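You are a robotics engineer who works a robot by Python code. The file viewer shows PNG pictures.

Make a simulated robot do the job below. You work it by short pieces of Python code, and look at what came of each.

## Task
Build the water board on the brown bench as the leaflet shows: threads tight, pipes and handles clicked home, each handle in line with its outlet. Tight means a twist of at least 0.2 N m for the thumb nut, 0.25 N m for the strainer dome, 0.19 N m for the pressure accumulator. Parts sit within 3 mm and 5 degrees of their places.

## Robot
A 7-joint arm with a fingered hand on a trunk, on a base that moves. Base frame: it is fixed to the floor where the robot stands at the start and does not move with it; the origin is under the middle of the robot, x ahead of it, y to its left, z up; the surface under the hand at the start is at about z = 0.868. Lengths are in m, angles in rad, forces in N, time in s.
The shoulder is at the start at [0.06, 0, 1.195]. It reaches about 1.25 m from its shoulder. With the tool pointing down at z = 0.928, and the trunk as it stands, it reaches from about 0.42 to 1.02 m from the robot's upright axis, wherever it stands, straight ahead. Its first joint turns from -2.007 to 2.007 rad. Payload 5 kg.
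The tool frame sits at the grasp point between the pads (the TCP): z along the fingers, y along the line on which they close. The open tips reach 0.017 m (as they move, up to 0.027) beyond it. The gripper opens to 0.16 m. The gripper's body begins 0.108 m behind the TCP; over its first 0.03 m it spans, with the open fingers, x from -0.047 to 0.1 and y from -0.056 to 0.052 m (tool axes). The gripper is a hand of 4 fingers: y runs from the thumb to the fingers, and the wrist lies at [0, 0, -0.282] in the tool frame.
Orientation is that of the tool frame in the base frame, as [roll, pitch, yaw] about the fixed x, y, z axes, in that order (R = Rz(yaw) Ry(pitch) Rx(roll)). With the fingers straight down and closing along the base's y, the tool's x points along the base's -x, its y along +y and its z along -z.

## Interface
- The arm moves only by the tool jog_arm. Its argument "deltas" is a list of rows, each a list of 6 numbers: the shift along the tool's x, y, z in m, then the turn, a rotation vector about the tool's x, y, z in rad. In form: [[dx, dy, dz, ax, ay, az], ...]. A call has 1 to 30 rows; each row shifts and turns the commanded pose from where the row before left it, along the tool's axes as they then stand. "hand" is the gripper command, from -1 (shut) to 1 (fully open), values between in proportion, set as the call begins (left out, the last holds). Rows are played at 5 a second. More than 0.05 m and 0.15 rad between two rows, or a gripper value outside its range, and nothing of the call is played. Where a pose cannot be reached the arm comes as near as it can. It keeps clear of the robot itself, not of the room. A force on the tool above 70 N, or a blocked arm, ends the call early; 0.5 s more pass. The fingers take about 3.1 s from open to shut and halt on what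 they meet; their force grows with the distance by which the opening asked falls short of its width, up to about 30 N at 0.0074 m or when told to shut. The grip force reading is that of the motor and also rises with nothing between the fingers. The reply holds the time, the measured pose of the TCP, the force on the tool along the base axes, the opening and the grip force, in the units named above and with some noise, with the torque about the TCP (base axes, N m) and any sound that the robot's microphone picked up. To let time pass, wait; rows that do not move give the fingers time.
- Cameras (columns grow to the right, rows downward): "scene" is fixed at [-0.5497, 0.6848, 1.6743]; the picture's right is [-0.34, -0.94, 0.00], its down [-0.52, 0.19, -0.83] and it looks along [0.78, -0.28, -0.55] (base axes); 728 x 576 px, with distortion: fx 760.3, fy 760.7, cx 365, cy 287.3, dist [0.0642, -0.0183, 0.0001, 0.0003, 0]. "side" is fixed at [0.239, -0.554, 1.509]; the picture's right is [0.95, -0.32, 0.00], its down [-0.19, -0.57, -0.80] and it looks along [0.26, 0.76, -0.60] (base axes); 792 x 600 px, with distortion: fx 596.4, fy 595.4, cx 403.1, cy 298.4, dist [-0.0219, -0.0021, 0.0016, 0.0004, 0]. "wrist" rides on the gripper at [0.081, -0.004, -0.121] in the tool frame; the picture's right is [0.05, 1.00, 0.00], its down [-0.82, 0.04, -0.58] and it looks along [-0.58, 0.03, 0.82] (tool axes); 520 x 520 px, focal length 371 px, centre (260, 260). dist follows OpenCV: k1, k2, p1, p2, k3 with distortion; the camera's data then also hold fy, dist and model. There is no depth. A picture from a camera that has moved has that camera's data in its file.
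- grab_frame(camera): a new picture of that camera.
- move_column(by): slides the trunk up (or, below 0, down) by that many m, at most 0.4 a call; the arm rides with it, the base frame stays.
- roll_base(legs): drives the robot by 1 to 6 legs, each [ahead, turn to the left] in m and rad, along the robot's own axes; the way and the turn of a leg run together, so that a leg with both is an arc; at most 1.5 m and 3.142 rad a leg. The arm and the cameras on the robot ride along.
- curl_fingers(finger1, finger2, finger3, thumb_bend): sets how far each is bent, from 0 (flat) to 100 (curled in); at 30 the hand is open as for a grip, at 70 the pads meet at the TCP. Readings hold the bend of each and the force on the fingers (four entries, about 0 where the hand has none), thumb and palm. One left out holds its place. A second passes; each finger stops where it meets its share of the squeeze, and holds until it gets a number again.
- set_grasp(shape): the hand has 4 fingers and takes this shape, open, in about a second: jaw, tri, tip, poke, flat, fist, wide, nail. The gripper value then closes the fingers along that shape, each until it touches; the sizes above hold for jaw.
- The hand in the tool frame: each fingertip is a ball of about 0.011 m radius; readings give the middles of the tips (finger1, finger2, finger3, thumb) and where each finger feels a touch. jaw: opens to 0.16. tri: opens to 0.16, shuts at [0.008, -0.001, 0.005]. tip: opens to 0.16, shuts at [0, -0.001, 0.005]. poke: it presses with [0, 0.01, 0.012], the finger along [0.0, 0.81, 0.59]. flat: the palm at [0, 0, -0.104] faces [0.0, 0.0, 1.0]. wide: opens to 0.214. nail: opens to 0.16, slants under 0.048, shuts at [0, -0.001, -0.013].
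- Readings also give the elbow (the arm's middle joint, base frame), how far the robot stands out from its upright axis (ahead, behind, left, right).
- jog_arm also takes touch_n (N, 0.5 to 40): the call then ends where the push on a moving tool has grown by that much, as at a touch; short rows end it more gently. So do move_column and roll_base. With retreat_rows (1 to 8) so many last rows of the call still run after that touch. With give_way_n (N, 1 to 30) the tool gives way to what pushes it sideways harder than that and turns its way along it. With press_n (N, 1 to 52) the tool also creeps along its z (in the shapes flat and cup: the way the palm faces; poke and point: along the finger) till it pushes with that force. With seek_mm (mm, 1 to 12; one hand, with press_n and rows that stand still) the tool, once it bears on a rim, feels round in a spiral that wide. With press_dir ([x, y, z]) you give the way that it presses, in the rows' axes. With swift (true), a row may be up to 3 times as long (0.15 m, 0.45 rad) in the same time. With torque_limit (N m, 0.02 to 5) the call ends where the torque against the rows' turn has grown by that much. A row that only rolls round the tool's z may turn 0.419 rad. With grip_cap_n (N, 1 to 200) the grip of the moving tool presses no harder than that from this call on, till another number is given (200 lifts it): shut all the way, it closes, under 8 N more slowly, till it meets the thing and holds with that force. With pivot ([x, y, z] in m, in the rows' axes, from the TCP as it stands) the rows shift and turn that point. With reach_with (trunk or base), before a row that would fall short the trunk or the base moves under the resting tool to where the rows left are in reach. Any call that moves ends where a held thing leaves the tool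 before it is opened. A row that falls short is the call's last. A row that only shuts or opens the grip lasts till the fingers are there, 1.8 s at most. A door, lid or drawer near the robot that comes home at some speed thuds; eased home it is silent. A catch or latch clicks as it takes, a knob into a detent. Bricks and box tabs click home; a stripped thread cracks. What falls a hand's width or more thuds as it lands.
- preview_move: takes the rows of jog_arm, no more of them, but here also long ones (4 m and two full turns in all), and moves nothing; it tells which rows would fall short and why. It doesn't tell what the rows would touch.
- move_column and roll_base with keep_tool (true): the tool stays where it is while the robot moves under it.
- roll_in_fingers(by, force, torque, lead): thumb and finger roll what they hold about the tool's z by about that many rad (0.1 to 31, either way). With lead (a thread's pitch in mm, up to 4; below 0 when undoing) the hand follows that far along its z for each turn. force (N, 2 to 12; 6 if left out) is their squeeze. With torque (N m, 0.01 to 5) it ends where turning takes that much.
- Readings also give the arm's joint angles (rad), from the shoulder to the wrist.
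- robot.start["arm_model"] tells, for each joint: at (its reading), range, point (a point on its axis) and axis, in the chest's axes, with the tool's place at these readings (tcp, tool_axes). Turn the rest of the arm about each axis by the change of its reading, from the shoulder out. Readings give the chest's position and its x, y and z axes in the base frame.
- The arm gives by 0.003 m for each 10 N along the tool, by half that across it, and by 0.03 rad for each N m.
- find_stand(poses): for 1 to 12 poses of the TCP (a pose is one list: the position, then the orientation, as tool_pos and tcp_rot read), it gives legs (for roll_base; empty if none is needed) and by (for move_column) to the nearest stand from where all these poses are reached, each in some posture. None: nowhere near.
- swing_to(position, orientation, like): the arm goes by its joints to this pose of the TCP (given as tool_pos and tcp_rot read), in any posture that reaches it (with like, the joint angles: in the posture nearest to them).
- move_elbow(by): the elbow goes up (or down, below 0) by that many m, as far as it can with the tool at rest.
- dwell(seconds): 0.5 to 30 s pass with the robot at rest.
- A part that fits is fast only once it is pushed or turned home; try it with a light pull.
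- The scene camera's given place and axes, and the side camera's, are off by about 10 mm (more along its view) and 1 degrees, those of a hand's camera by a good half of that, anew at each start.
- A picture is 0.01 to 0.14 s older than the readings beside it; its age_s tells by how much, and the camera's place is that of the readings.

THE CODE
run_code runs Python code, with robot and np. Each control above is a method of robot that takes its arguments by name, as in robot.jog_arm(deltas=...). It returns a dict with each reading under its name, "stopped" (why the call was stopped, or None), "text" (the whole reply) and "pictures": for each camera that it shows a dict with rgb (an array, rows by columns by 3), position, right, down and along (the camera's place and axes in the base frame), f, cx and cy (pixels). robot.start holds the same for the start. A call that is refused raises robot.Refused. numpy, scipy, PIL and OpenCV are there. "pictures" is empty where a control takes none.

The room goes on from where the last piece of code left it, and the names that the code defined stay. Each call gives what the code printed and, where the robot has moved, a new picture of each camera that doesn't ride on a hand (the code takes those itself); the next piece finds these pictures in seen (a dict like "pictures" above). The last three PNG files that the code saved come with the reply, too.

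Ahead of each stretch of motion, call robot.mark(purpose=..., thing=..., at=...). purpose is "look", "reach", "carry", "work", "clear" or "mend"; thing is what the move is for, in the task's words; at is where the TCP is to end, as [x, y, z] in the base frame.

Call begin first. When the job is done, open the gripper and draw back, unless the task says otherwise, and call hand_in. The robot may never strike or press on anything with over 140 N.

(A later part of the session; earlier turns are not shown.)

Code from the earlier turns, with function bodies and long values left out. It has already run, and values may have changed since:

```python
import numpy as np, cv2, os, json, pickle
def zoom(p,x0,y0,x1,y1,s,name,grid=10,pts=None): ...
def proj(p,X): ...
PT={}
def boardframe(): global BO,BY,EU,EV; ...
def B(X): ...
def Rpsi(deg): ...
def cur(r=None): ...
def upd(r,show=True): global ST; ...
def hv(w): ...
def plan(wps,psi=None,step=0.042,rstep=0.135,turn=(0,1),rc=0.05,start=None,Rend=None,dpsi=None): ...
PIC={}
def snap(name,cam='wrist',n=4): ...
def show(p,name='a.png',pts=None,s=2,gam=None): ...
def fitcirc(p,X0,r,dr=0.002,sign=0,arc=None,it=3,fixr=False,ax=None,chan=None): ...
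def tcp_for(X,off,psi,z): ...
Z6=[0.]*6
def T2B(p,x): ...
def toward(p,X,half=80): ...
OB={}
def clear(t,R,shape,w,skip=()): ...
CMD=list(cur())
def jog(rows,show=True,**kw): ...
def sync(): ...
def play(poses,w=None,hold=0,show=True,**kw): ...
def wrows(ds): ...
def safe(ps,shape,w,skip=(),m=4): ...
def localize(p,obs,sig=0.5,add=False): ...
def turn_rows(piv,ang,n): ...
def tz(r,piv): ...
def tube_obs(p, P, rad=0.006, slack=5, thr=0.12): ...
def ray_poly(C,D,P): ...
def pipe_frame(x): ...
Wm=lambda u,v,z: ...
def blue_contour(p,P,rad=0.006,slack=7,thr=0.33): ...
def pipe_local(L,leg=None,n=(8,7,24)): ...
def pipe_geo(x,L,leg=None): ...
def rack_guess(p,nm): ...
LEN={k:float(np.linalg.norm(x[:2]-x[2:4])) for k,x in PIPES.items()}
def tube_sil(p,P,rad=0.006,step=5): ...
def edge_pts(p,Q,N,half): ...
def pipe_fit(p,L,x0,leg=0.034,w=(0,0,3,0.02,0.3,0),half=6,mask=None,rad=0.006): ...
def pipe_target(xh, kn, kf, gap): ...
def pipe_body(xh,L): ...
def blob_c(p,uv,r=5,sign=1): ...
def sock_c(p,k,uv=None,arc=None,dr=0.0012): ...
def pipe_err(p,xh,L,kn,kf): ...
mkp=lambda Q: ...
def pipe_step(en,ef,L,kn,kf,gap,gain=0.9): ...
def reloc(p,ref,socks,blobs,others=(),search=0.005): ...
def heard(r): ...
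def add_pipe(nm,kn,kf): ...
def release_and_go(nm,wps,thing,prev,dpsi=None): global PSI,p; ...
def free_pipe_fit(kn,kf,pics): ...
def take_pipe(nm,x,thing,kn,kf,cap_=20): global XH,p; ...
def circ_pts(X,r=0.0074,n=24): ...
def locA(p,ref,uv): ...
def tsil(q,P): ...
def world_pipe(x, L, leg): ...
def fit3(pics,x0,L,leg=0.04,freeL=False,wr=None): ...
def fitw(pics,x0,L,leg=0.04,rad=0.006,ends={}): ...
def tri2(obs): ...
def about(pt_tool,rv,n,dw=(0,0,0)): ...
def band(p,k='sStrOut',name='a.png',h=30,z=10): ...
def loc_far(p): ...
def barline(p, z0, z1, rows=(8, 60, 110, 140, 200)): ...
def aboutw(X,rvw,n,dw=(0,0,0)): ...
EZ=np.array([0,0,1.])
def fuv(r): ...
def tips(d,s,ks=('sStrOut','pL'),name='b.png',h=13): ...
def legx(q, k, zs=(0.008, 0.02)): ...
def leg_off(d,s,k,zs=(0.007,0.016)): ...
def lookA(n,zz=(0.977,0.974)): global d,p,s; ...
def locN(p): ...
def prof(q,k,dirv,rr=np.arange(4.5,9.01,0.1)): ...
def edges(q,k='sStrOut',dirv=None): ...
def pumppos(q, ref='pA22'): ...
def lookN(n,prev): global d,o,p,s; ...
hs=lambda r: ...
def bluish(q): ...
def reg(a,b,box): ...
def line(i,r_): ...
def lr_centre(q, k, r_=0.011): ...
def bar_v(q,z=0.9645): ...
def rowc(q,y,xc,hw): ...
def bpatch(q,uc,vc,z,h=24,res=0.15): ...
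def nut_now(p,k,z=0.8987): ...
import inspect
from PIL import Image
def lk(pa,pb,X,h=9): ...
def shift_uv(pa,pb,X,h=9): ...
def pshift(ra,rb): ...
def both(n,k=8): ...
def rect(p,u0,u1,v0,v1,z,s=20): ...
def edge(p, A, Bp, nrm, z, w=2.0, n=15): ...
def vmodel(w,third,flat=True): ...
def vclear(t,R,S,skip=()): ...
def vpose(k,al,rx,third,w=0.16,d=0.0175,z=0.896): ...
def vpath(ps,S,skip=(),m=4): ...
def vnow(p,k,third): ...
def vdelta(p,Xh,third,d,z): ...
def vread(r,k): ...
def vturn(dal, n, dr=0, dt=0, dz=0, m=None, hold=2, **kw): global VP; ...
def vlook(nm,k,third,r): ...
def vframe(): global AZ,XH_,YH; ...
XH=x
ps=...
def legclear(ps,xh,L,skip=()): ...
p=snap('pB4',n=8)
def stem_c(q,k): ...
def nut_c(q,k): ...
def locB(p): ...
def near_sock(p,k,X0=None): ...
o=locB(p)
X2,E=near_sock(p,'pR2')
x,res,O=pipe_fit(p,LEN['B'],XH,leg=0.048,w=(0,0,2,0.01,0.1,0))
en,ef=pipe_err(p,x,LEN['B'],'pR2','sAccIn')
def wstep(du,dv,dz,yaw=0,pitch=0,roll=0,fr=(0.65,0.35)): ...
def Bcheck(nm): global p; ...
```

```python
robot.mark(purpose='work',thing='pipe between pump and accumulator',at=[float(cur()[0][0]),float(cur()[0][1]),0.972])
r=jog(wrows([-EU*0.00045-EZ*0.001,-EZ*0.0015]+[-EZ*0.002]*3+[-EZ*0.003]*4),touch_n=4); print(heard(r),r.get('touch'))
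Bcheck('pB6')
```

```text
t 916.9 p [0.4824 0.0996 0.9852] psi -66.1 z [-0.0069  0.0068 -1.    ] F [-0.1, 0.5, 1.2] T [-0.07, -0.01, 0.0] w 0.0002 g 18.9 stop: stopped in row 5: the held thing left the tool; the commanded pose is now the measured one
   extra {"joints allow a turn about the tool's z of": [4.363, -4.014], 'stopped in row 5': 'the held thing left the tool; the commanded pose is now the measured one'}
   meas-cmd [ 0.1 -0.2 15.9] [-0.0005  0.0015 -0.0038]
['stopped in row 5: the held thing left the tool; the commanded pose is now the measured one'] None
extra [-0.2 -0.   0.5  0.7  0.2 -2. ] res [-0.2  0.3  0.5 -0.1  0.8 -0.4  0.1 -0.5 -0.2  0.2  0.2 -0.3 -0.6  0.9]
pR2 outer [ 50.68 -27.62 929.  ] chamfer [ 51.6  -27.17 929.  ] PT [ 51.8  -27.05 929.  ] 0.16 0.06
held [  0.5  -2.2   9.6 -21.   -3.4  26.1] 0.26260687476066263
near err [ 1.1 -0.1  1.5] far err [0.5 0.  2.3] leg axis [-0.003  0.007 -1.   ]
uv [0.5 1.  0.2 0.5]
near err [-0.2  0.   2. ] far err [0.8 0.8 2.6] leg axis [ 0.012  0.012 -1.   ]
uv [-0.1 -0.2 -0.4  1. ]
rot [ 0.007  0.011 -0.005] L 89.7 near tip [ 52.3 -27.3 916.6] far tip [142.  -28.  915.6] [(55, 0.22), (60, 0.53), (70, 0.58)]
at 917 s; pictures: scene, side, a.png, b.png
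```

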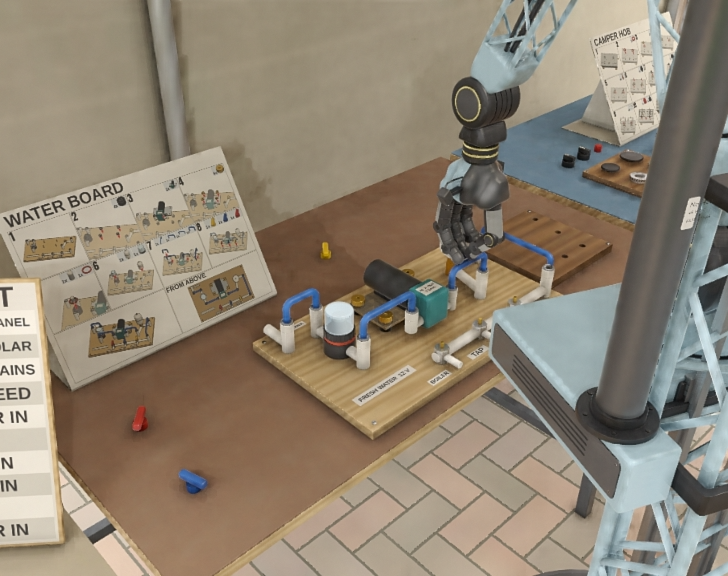

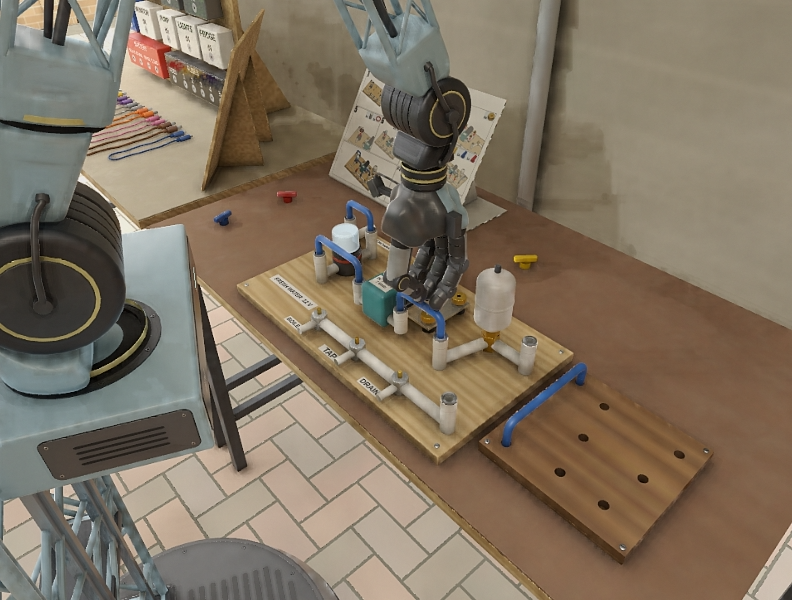

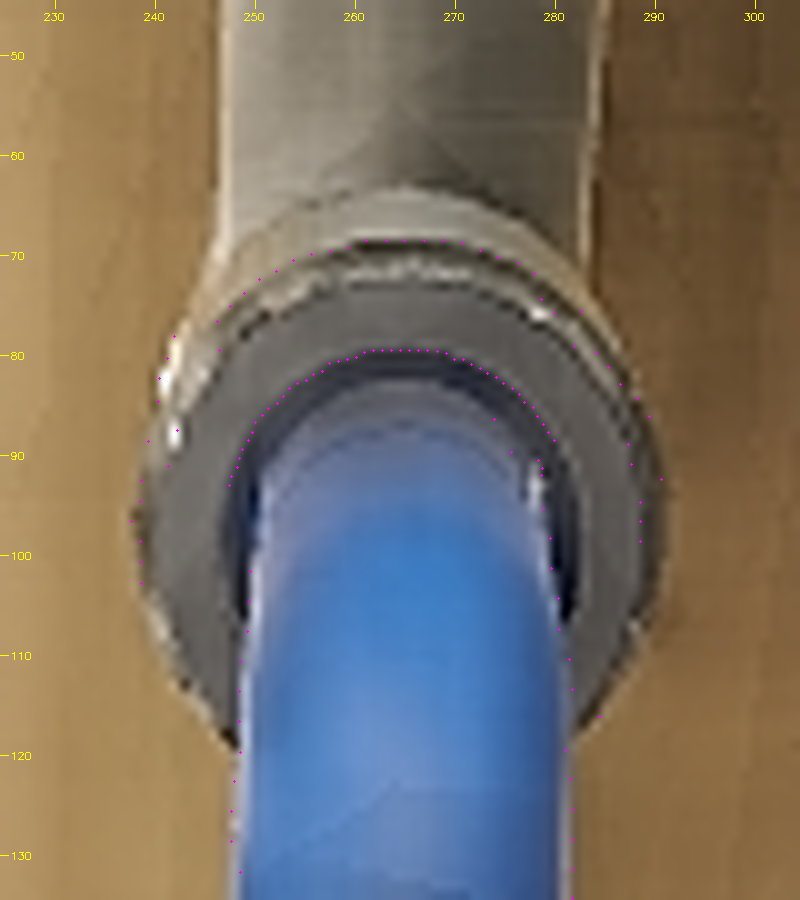

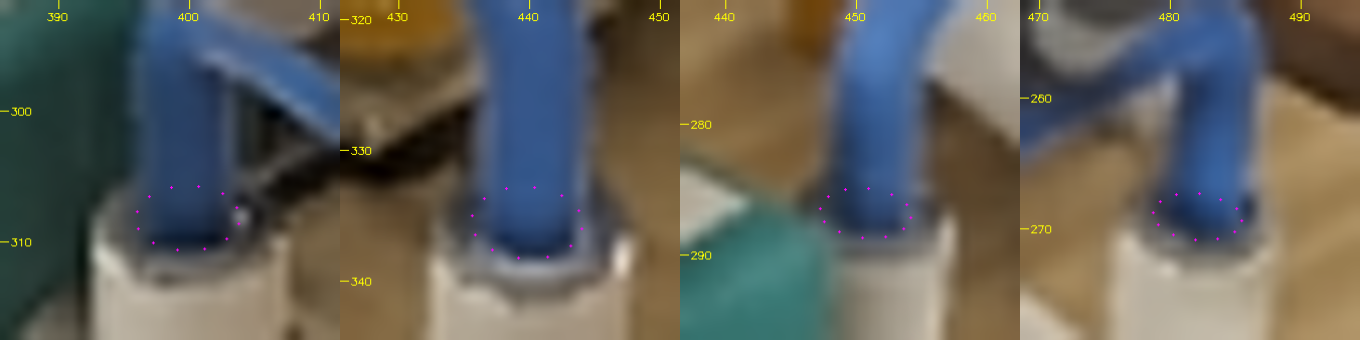

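```python
sync()
dz=cur()[0][2]-0.9705
r=jog([Z6]+wrows([-EZ*dz*0.15,-EZ*dz*0.5,-EZ*dz*0.35+EV*(-0.0005)]),hand=hv(0.022))
p=snap('pB7'); x,res,O=pipe_fit(p,LEN['B'],[0,-0.001,0.007,0,0,0],leg=0.032,w=(0,0,0.7,1,1,0)); print('straddle',np.round(x*1000,1),res,heard(r))
assert abs(x[1]+0.001)<0.002
r=jog([Z6]*5,hand=-1,grip_cap_n=16); print(r['finger forces'],r.get('touch'),heard(r))
r=jog(wrows([-EZ*0.001]*4)+[Z6]*3); fuv(r); print(r.get('touch'))
```

```text
t 918.8 p [0.4809 0.0992 0.9711] psi -66.2 z [-0.0077  0.0086 -0.9999] F [-1.0, -0.4, 0.6] T [0.02, 0.0, -0.01] w 0.0208 g 0.1 stop: None
   extra {"joints allow a turn about the tool's z of": [4.363, -4.014]}
   meas-cmd [-1.  -0.2  0.6] [-0.     0.002  0.002]
straddle [-1.3 -0.   7.3 -0.1 -0.2  6.5] 0.12430266450700558 []
t 920.4 p [0.4812 0.0993 0.9714] psi -66.2 z [-0.0077  0.0086 -0.9999] F [0.5, 0.8, -0.3] T [0.0, 0.0, 0.02] w 0.0081 g 16.0 stop: None
   extra {'mean force': [0.39, -0.04, 0.49], 'touch': [[0.0296, 0.0052, 0.0052], [0.0003, 0.0052, 0.0056], [-0.03, 0.0043, 0.0051], [-0.0009, -0.0064, 0.0051]], "joints allow a turn about the tool's z of": [4.363, -4.014]}
   meas-cmd [-0.5 -0.1  0.8] [-0.      0.0015  0.0015]
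[5.2, 4.2, 5.3, 0.0, 14.5, 0.1] [[0.0296, 0.0052, 0.0052], [0.0003, 0.0052, 0.0056], [-0.03, 0.0043, 0.0051], [-0.0009, -0.0064, 0.0051]] []
t 921.9 p [0.4828 0.1007 0.9687] psi -66.2 z [-0.0077  0.0086 -0.9999] F [2.9, 1.2, 3.7] T [0.0, -0.01, -0.02] w 0.0083 g 15.2 stop: None
   extra {'mean force': [2.78, 1.19, 3.53], 'touch': [[0.0299, 0.0057, 0.0056], [-0.0001, 0.0046, 0.005], [-0.0304, 0.005, 0.0054], [-0.0005, -0.0066, 0.0037]], "joints allow a turn about the tool's z of": [4.363, -4.014], 'heard': 'snap'}
   meas-cmd [1.2 1.4 1.9] [-0.      0.0011  0.0011]
F uvz [0.  3.  3.5] T uvz [ 0.01 -0.   -0.02] ['heard: snap']
[[0.0299, 0.0057, 0.0056], [-0.0001, 0.0046, 0.005], [-0.0304, 0.005, 0.0054], [-0.0005, -0.0066, 0.0037]]
at 922 s; pictures: scene, side
```

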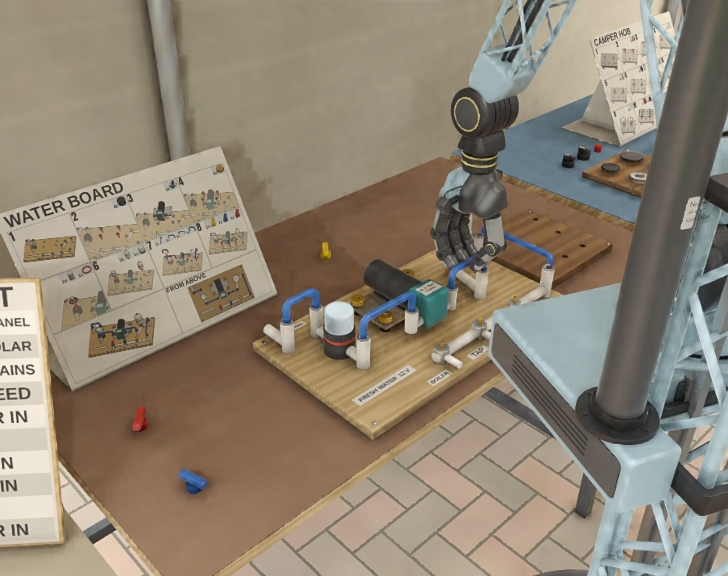

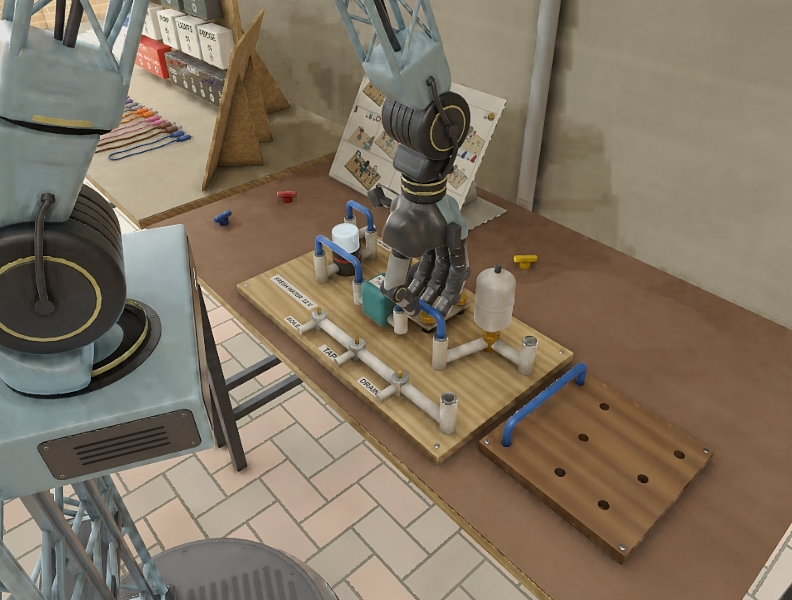

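```python
r=jog(wrows([EZ*0.002+EV*0.0005,EZ*0.0015+EV*0.0005,EZ*0.001])+[Z6]*3); fuv(r); print(r.get('touch'))
if np.array(r['mean force'])[2]>-3 and not heard(r):
    r=jog(wrows([EZ*0.0015])+[Z6]*3); fuv(r)
```

```text
t 923.2 p [0.4826 0.0999 0.9689] psi -66.2 z [-0.0096  0.0078 -0.9999] F [2.3, 1.8, -1.0] T [0.05, -0.02, -0.01] w 0.0079 g 16.2 stop: None
   extra {'mean force': [1.68, 1.75, -1.59], 'touch': [[0.0308, 0.0052, 0.0068], [-0.0005, 0.0045, 0.0059], [-0.0297, 0.005, 0.0055], [0.0002, -0.0063, 0.0051]], "joints allow a turn about the tool's z of": [4.363, -4.014]}
   meas-cmd [-0.2 -0.2 -2.9] [0.002  0.0008 0.0008]
F uvz [-0.9  2.2 -1.6] T uvz [ 0.04  0.04 -0.01] []
[[0.0308, 0.0052, 0.0068], [-0.0005, 0.0045, 0.0059], [-0.0297, 0.005, 0.0055], [0.0002, -0.0063, 0.0051]]
t 924.1 p [0.483  0.0996 0.9731] psi -66.0 z [-0.0064  0.0081 -0.9999] F [0.5, 0.7, -0.1] T [0.08, 0.0, -0.03] w 0.0075 g 16.1 stop: None
   extra {'mean force': [0.1, 0.94, 0.08], 'touch': [[0.0296, 0.0059, 0.0045], [-0.0002, 0.005, 0.0056], [-0.03, 0.0049, 0.0052], [0.0001, -0.0064, 0.0043]], "joints allow a turn about the tool's z of": [4.363, -4.014], 'heard': 'pop'}
   meas-cmd [ 0.3 -0.4  0.5] [-0.0015 -0.0004 -0.0024]
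F uvz [-0.8  0.5  0.1] T uvz [ 0.03  0.07 -0.03] ['heard: pop']
at 924 s; pictures: scene, side
```

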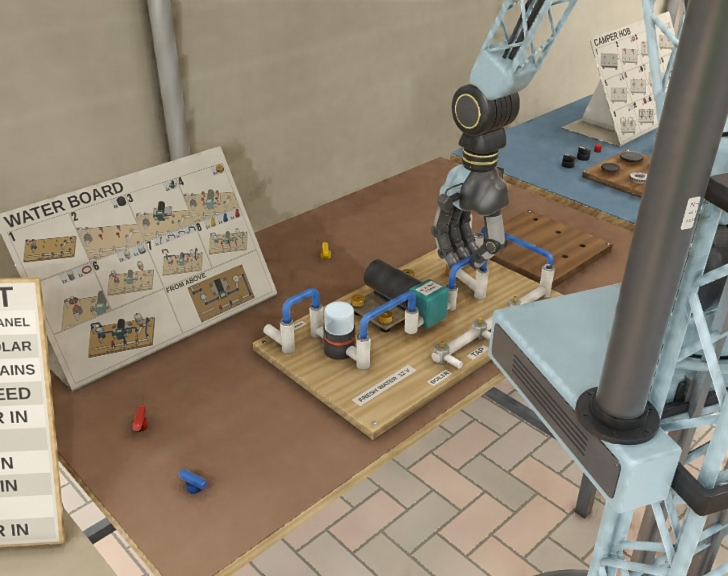

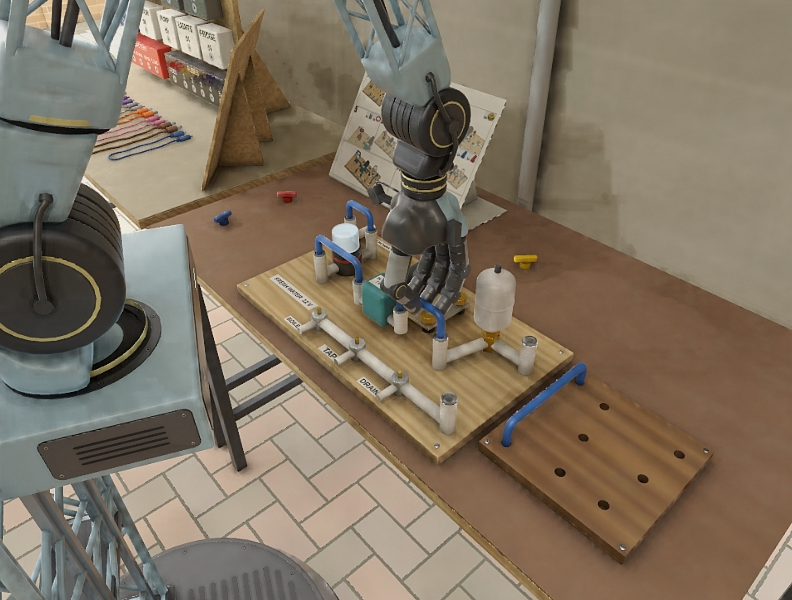

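```python
robot.mark(purpose='mend',thing='pipe between pump and accumulator',at=[float(cur()[0][0]),float(cur()[0][1]),0.969])
sync()
r=jog(wrows([EZ*0.002+EV*0.0003,EZ*0.002,EZ*0.0,-EZ*0.002,-EZ*0.003,-EZ*0.002,-EZ*0.0015,-EZ*0.001,-EZ*0.001])+[Z6]*2,grip_cap_n=22); fuv(r); print(r.get('touch'))
for i in range(5):
    if np.array(r['mean force'])[2]>10.5 or r['touch'][1][2]<0.0025: break
    r=jog(wrows([-EZ*0.001]*2)+[Z6]*2); fuv(r); print(r.get('touch'))
```

```text
t 926.4 p [0.4836 0.0996 0.9679] psi -66.0 z [-0.0064  0.0081 -0.9999] F [0.5, 2.8, 4.8] T [0.03, 0.02, -0.01] w 0.0075 g 22.0 stop: None
   extra {'mean force': [-0.46, 1.24, 3.53], 'touch': [[0.0298, 0.0059, 0.0052], [-0.0006, 0.0048, 0.0046], [-0.0303, 0.0056, 0.0044], [-0.0001, -0.007, 0.0042]], "joints allow a turn about the tool's z of": [4.363, -4.014], 'heard': 'snap'}
   meas-cmd [ 0.3 -0.1  1.3] [0. 0. 0.]
F uvz [-1.3  0.1  3.5] T uvz [-0.01  0.04 -0.01] ['heard: snap']
[[0.0298, 0.0059, 0.0052], [-0.0006, 0.0048, 0.0046], [-0.0303, 0.0056, 0.0044], [-0.0001, -0.007, 0.0042]]
t 927.3 p [0.4837 0.0997 0.9674] psi -66.2 z [-0.0073  0.0077 -0.9999] F [-0.6, 0.3, 9.4] T [0.05, 0.04, 0.01] w 0.0074 g 22.3 stop: None
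   extra {'mean force': [-0.28, 0.11, 9.37], 'touch': [[0.0298, 0.0049, 0.0049], [-0.0003, 0.0049, 0.0035], [-0.0306, 0.0046, 0.0057], [-0.0008, -0.0072, 0.0033]], "joints allow a turn about the tool's z of": [4.363, -4.014]}
   meas-cmd [0.3 0.  2.5] [0.001 0.    0.002]
F uvz [-0.2 -0.2  9.4] T uvz [-0.02  0.06  0.01] []
[[0.0298, 0.0049, 0.0049], [-0.0003, 0.0049, 0.0035], [-0.0306, 0.0046, 0.0057], [-0.0008, -0.0072, 0.0033]]
t 928.2 p [0.4841 0.1006 0.9677] psi -66.2 z [-0.0069  0.0068 -1.    ] F [-0.6, 0.3, 15.9] T [-0.04, 0.01, -0.01] w 0.0072 g 21.6 stop: None
   extra {'mean force': [-0.67, -0.34, 15.02], 'touch': [[0.03, 0.0054, 0.0047], [0.0003, 0.0046, 0.0043], [-0.0299, 0.0047, 0.0055], [0.0001, -0.0069, 0.0027]], "joints allow a turn about the tool's z of": [4.363, -4.014]}
   meas-cmd [0.7 0.9 4.2] [ 0.0007 -0.001   0.0015]
F uvz [ 0.  -0.7 15. ] T uvz [-0.03 -0.03 -0.01] []
[[0.03, 0.0054, 0.0047], [0.0003, 0.0046, 0.0043], [-0.0299, 0.0047, 0.0055], [0.0001, -0.0069, 0.0027]]
at 928 s; pictures: scene, side
```

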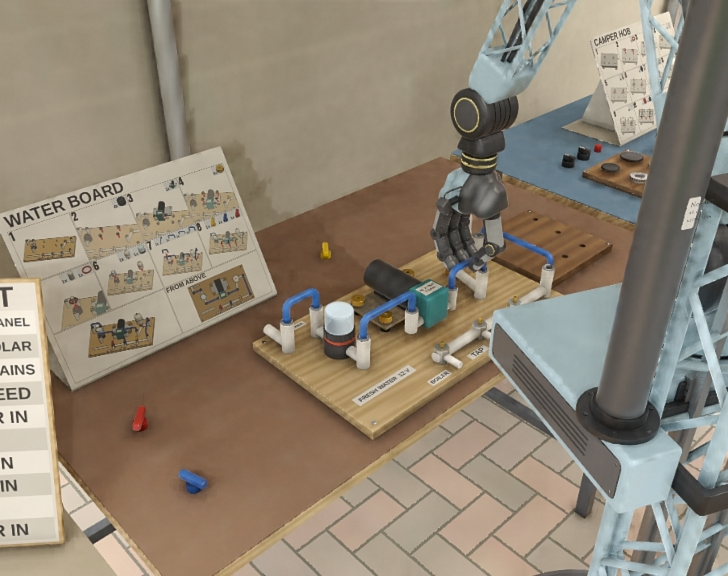

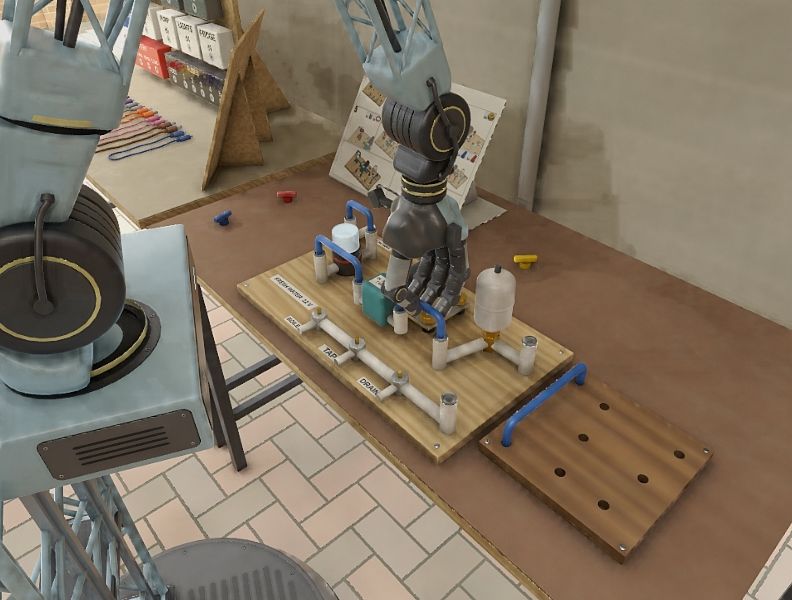

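```python
robot.mark(purpose='work',thing='pipe between pump and accumulator',at=[float(v) for v in cur()[0]])
r=jog(wrows([EZ*0.002,EZ*0.002,EZ*0.0015])+[Z6]*3); fuv(r)
for i in range(3):
    if np.array(r['mean force'])[2]<-3.2 or heard(r): break
    r=jog(wrows([EZ*0.001])+[Z6]*3); fuv(r)
```

```text
t 929.5 p [0.4827 0.0999 0.968 ] psi -66.2 z [-0.0069  0.0068 -1.    ] F [2.3, 1.5, 1.8] T [-0.06, -0.03, 0.02] w 0.0061 g 22.0 stop: None
   extra {'mean force': [2.39, 1.36, 1.23], 'touch': [[0.03, 0.0059, 0.0055], [0.0005, 0.0046, 0.0052], [-0.0296, 0.0047, 0.004], [0.0002, -0.0075, 0.0043]], "joints allow a turn about the tool's z of": [4.363, -4.014]}
   meas-cmd [-0.9 -0.  -2.1] [ 0.0006 -0.0007  0.0011]
F uvz [-0.3  2.7  1.2] T uvz [ 0.   -0.07  0.02] []
t 930.5 p [0.4829 0.1    0.9683] psi -66.2 z [-0.0069  0.0068 -1.    ] F [0.9, 0.3, -2.5] T [-0.03, 0.02, 0.02] w 0.006 g 22.0 stop: None
   extra {'mean force': [1.13, 0.12, -1.95], 'touch': [[0.0302, 0.0047, 0.0062], [-0.0003, 0.005, 0.0048], [-0.0307, 0.0045, 0.0059], [-0.0001, -0.0078, 0.0036]], "joints allow a turn about the tool's z of": [4.363, -4.014]}
   meas-cmd [-0.5  0.1 -2.3] [ 0.0004 -0.0006  0.0008]
F uvz [ 0.3  1.1 -2. ] T uvz [-0.03 -0.02  0.02] []
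t 931.4 p [0.483  0.1001 0.9685] psi -66.1 z [-0.0092  0.0069 -0.9999] F [0.1, 0.2, -4.8] T [-0.01, -0.02, 0.04] w 0.006 g 22.2 stop: None
   extra {'mean force': [0.2, -0.18, -5.67], 'touch': [[0.0302, 0.0047, 0.0052], [0.0005, 0.0049, 0.0047], [-0.029, 0.0052, 0.0062], [0.0001, -0.007, 0.0039]], "joints allow a turn about the tool's z of": [4.363, -4.014]}
   meas-cmd [-0.3  0.2 -2.5] [ 0.0023  0.0006 -0.0004]
F uvz [ 0.2  0.1 -5.7] T uvz [ 0.01 -0.02  0.04] []
at 931 s; pictures: scene, side
```

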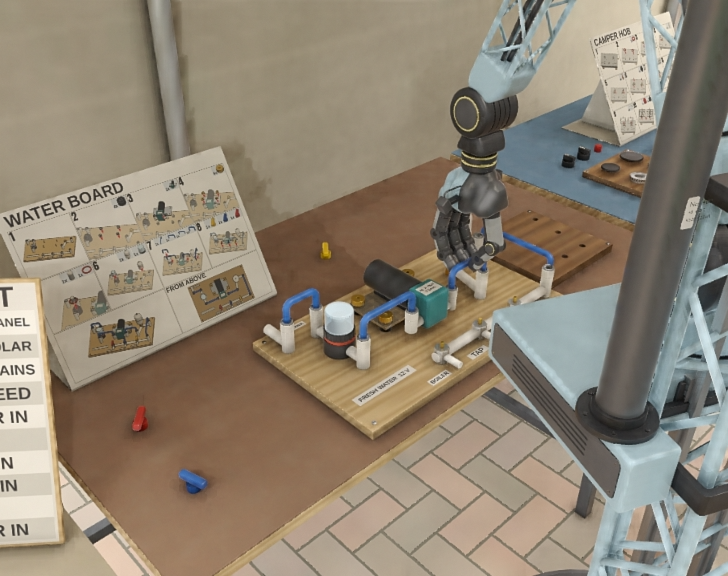

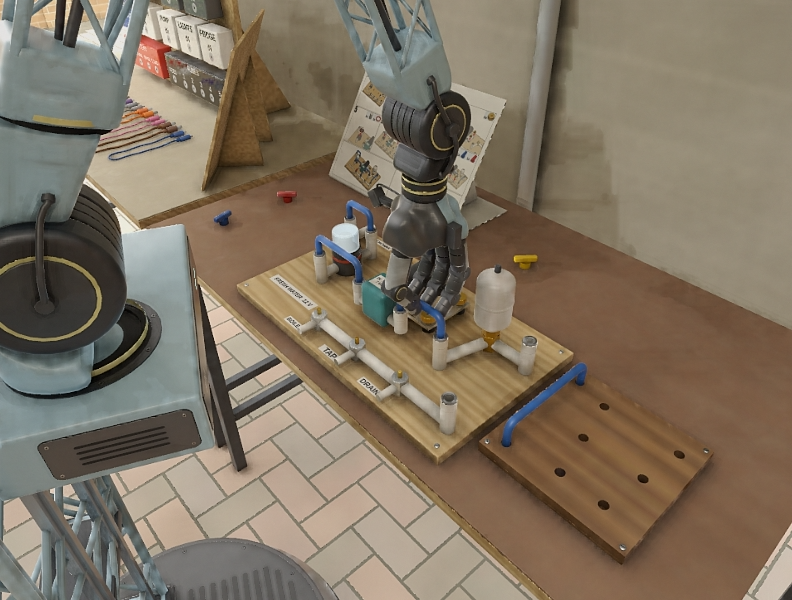

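```python
robot.mark(purpose='clear',thing='pipe between pump and accumulator',at=[float(v) for v in cur()[0]+[0,0,0.035]])
r=jog(wrows([(0,0,-0.0017),(0,0,0),(0,0,0.002),(0,0,0.010),(0,0,0.016)]),hand=hv(0.03)); print(heard(r))
add_pipe('B',PT['pR2'],PT['sAccIn'],0.9635) if len(inspect.signature(add_pipe).parameters)==4 else None
print([k for k in OB if k.endswith('B')])
```

```text
t 932.9 p [0.4822 0.0995 0.9966] psi -66.1 z [-0.0083  0.0073 -0.9999] F [0.1, -0.8, 0.1] T [0.02, 0.02, 0.02] w 0.0294 g 0.0 stop: None
   extra {"joints allow a turn about the tool's z of": [4.363, -4.014]}
   meas-cmd [-1.  -0.5 -0.1] [ 0.0007  0.0004 -0.0003]
[]
[]
at 933 s; pictures: scene, side
```

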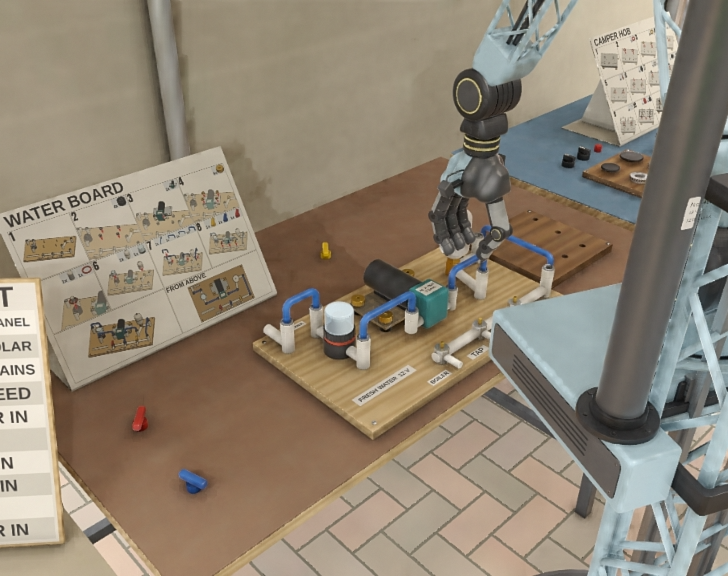

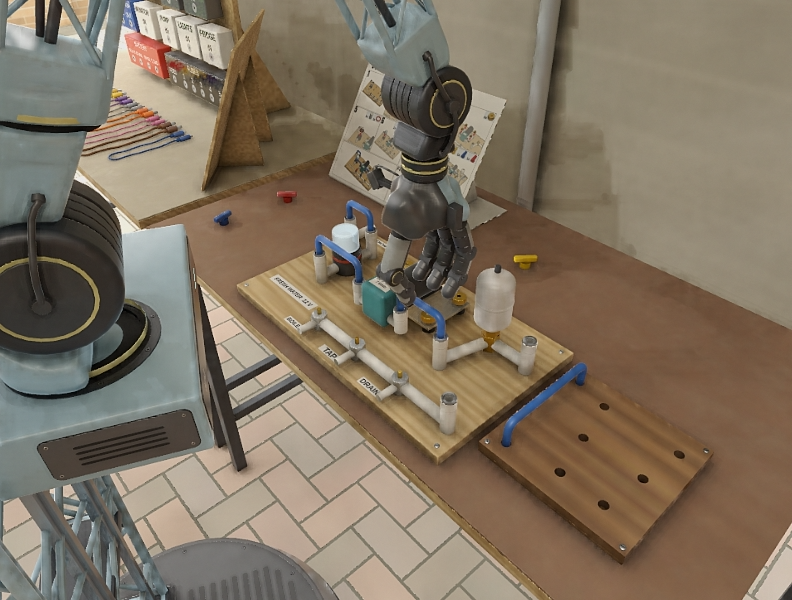

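```python
add_pipe('B','pR2','sAccIn'); OB['pL']=('cyl',B(PT['pL'])[:2],11.5,929); OB['pR']=('cyl',B(PT['pR2'])[:2],11.5,929)
sync(); PSI=-32
tgt=tcp_for(np.r_[PT['tFR'][:2],0.9],(0,-0.001),PSI,0.924); top=np.r_[tgt[:2],0.995]
robot.mark(purpose='reach',thing='thumb nut (far right)',at=[float(tgt[0]),float(tgt[1]),0.9045])
ps=plan([Wm(75,20,1.005),top],PSI,start=tuple(CMD),step=0.035); safe(ps,'jaw',0.03,m=8)
print(clear(top,Rpsi(PSI),'jaw',0.16),clear(top,Rpsi(PSI),'tip',0.16))
zs=np.interp(np.arange(1,14),[0,7,13],[0.995,0.972,0.924]); ps2=[(np.r_[tgt[:2],z],Rpsi(PSI)) for z in zs]
cl=[clear(a,A,'tip',max(0.034,0.165-0.01*i),('stFR','plate')) for i,(a,A) in enumerate(ps2)]; print(cl)
assert min(cl)[0]>5
r=play(ps); r=upd(robot.set_grasp(shape='tip')); r=play(ps2,0.034,hold=1)
p=snap('m30'); xh,xr=nut_now(p,'tFR',0.8989); show(p,'b.png')
```

```text
clearance (12.9, 'pipeB')
(20.3, 'acc') (20.3, 'acc')
[(20.8, 'acc'), (19.4, 'acc'), (18.6, 'acc'), (18.2, 'acc'), (18.0, 'acc'), (18.2, 'acc'), (18.5, 'acc'), (18.7, 'acc'), (16.7, 'motorend'), (12.8, 'motorend'), (12.1, 'motorend'), (12.2, 'motorend'), (11.0, 'motorend')]
t 934.5 p [0.5813 0.178  0.9954] psi -32.1 z [-0.0012  0.0038 -1.    ] F [-0.3, 0.2, -0.2] T [0.03, -0.03, -0.01] w 0.0299 g 0.1 stop: None
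   extra {"joints allow a turn about the tool's z of": [4.712, -3.316]}
   meas-cmd [-0.5  0.6  0.4] [-0.0026  0.003   0.0021]
   err mm [-0.5  0.6  0.4] rows 6
t 935.4 p [0.5816 0.1783 0.9951] psi -32.2 z [-0.0001  0.0055 -1.    ] F [-0.2, 1.0, -0.1] T [-0.01, 0.0, 0.03] w 0.1601 g 0.1 stop: None
t 938.6 p [0.5838 0.1788 0.9238] psi -31.9 z [ 0.0044  0.0015 -1.    ] F [0.2, -0.1, -0.2] T [-0.01, -0.05, -0.02] w 0.0336 g 0.1 stop: None
   extra {"joints allow a turn about the tool's z of": [4.712, -3.316]}
   meas-cmd [ 2.   1.4 -0.2] [-0.0036 -0.003  -0.0019]
   err mm [ 2.   1.4 -0.2] rows 13
rim [ 1.9 -3.6 23.4] hole [ 1.6 -3.7 23.4] 3.2
at 939 s; pictures: scene, side, a.png, b.png
```

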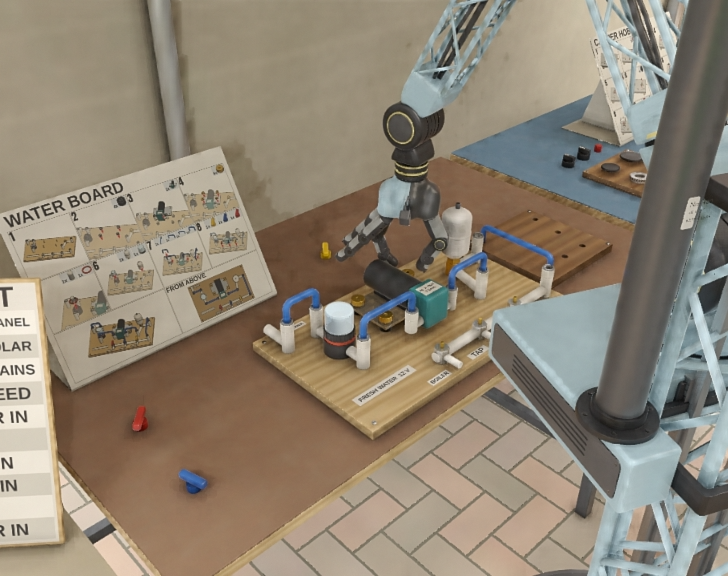

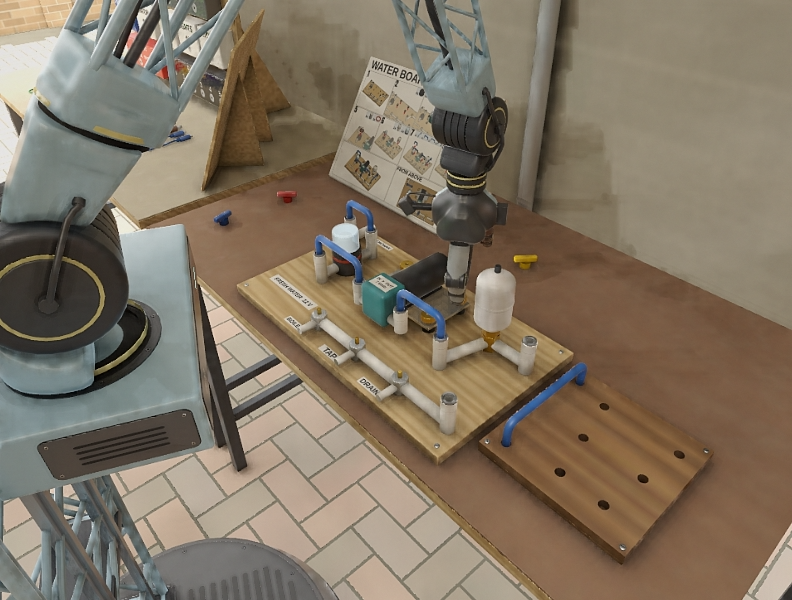

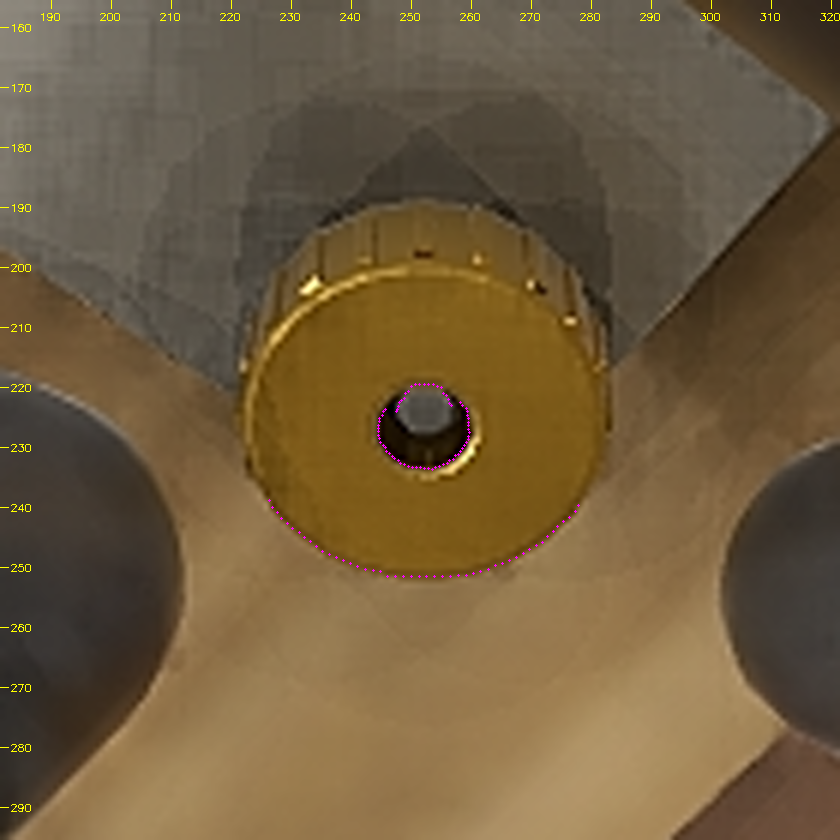

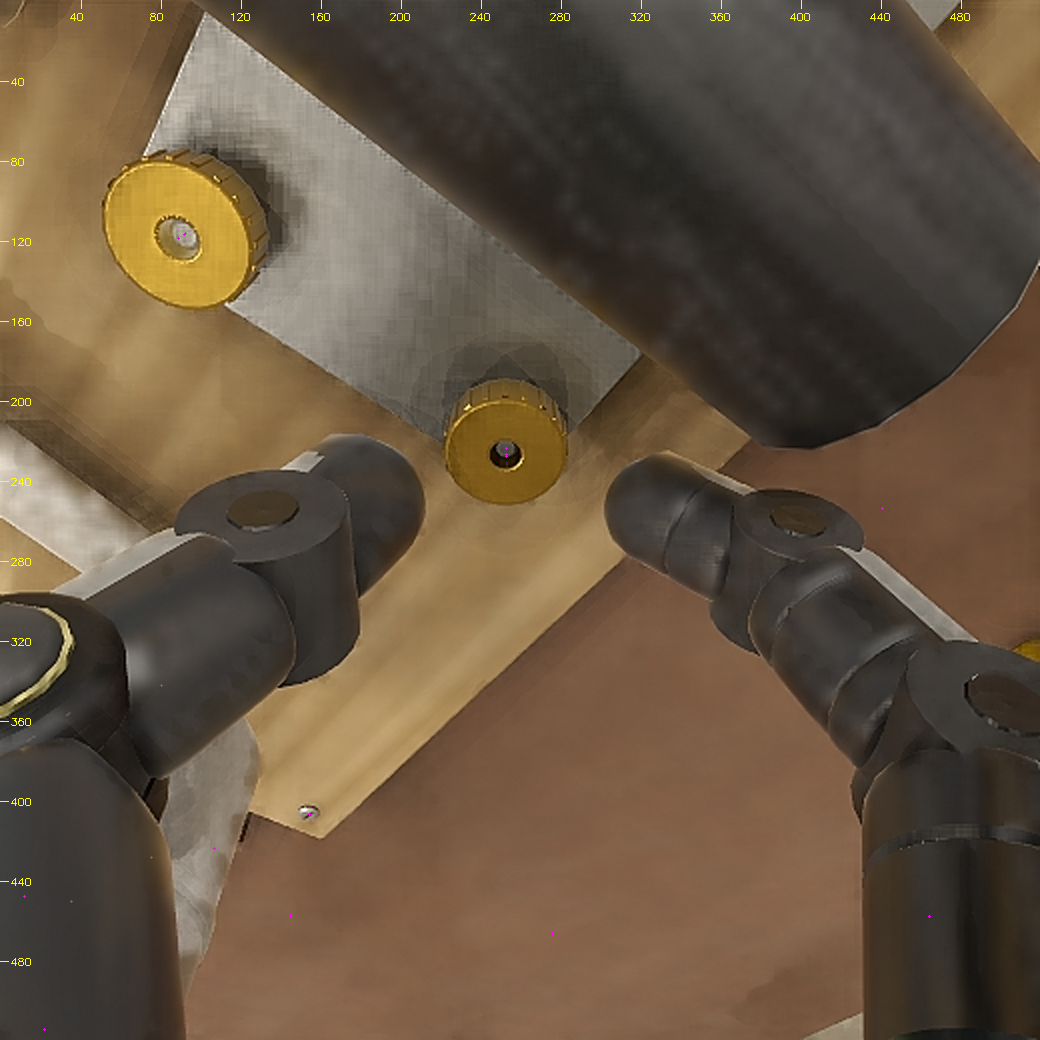

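```python
sync()
r=jog([[0.0009,-0.0017,0.010,0,0,0],[0.0005,-0.0008,0.0083,0,0,0],Z6],hand=hv(0.031))
p=snap('m31'); xh,xr=nut_now(p,'tFR',0.8989)
```

```text
t 939.7 p [0.5798 0.1765 0.9058] psi -31.9 z [ 0.0044  0.0015 -1.    ] F [0.2, 0.0, 0.8] T [0.05, 0.04, 0.01] w 0.0304 g 0.0 stop: None
   extra {"joints allow a turn about the tool's z of": [4.712, -3.316]}
   meas-cmd [-1.6 -0.9  0.3] [0. 0. 0.]
rim [-0.8 -0.5  6.6] hole [-0.9 -0.5  6.6] 3.2
at 940 s; pictures: scene, side, a.png
```

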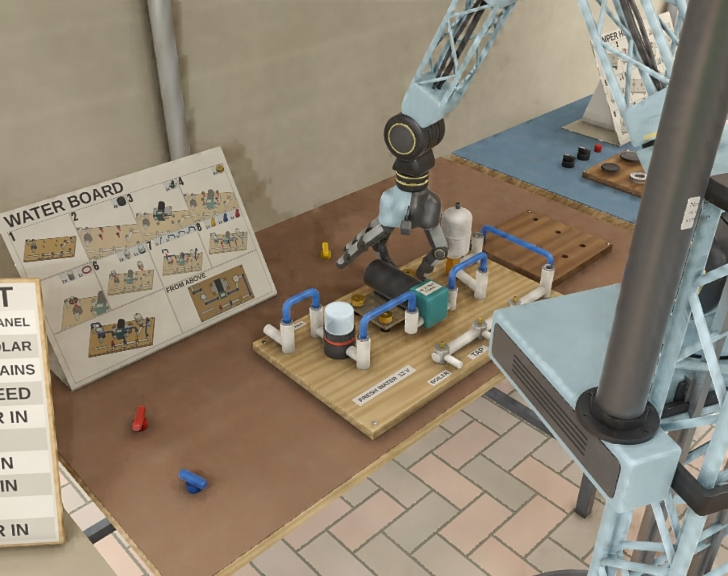

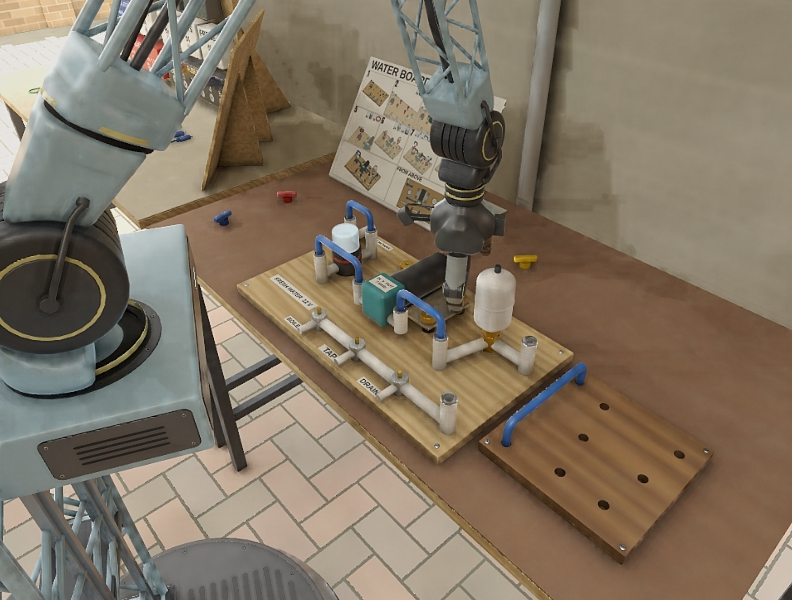

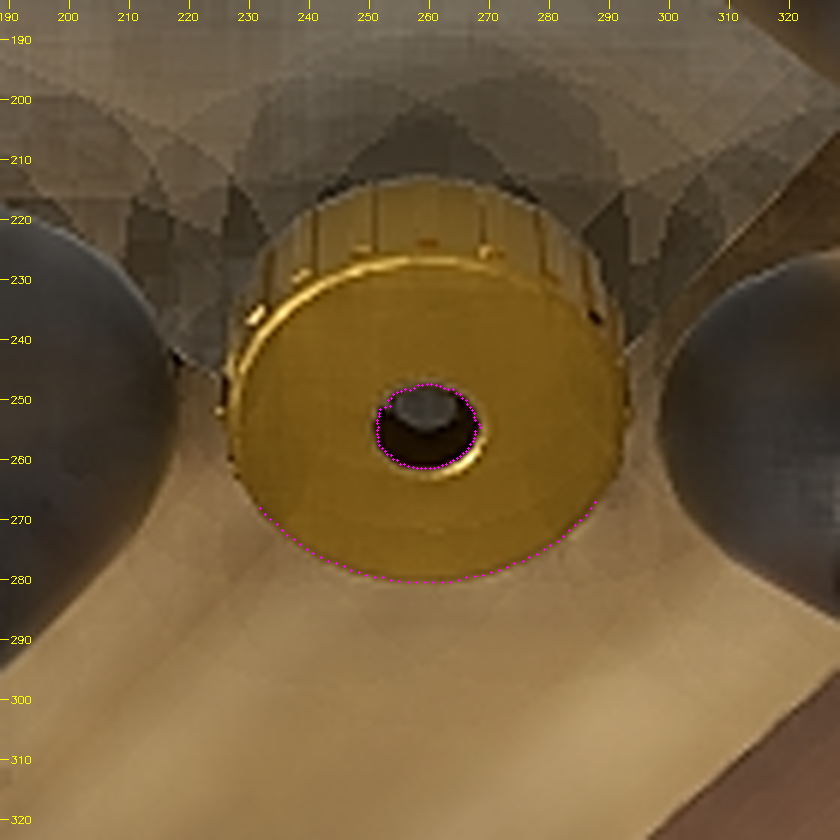

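```python
robot.mark(purpose='work',thing='thumb nut (far right)',at=[float(v) for v in cur()[0]])
r=jog([[-0.0004,0.0003,0.001,0,0,0]]+[Z6]*4,hand=-1,grip_cap_n=20)
p=snap('m32'); xh,xr=nut_now(p,'tFR',0.8989); piv=np.array([0.0,-0.0012]); print(r['finger forces'],'tz0',round(tz(r,piv),3))
r=jog(turn_rows(piv,0.6,6),torque_limit=0.3); print('tz',round(tz(r,piv),3),r['finger forces'],heard(r))
if not r['stopped']:
    r=jog(turn_rows(piv,0.52,11),torque_limit=0.3); print('tz',round(tz(r,piv),3),r['finger forces'],r.get('touch'),heard(r))
p=snap('m33'); xh,xr=nut_now(p,'tFR',0.8989); print(clear(*cur(),'tip',0.02,('stFR','plate')))
```

```text
t 941.8 p [0.5803 0.1772 0.9039] psi -31.9 z [ 0.0044  0.0015 -1.    ] F [-0.1, 1.0, 0.1] T [0.0, 0.0, -0.04] w 0.0185 g 20.4 stop: None
   extra {'mean force': [0.45, 0.49, 0.07], 'touch': [None, [-0.0003, 0.0117, 0.0044], None, [-0.0002, -0.0115, 0.0035]], "joints allow a turn about the tool's z of": [4.712, -3.316]}
   meas-cmd [-1.2 -0.1 -0.7] [0. 0. 0.]
rim [ 0.3 -0.7  3.6] hole [ 0.1 -0.7  3.6] 3.2
[0.1, 17.3, 0.0, 0.0, 16.2, 0.0] tz0 -0.04
t 943.4 p [0.5799 0.1765 0.9033] psi -66.2 z [-0.002 -0.002 -1.   ] F [-0.7, -0.4, -3.1] T [0.04, -0.01, 0.15] w 0.0177 g 19.7 stop: None
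   extra {'touch': [None, [0.0003, 0.0115, 0.0061], None, [0.0001, -0.0125, 0.0044]], "joints allow a turn about the tool's z of": [4.014, -3.84]}
   meas-cmd [-1.8 -0.2 -1.1] [ 0.0073 -0.0006 -0.002 ]
tz 0.15 [0.1, 17.2, 0.1, 0.0, 17.4, 0.0] []
t 945.9 p [0.5812 0.1746 0.9041] psi -95.7 z [-0.0019 -0.0028 -1.    ] F [0.4, 1.6, -0.6] T [0.03, 0.01, 0.26] w 0.018 g 20.0 stop: None
   extra {'touch': [None, [-0.0011, 0.0133, 0.0068], None, [0.0016, -0.0116, 0.0047]], "joints allow a turn about the tool's z of": [3.491, -4.363]}
   meas-cmd [-0.1 -1.4 -0. ] [ 0.0043 -0.0039 -0.0055]
tz 0.262 [0.1, 20.1, 0.0, 0.1, 19.6, 0.0] [None, [-0.0011, 0.0133, 0.0068], None, [0.0016, -0.0116, 0.0047]] []
rim [ 1.6 -0.8  4.7] hole [ 1.6 -0.7  4.7] 3.3
(7.1, 'motor')
at 946 s; pictures: scene, side, a.png
```

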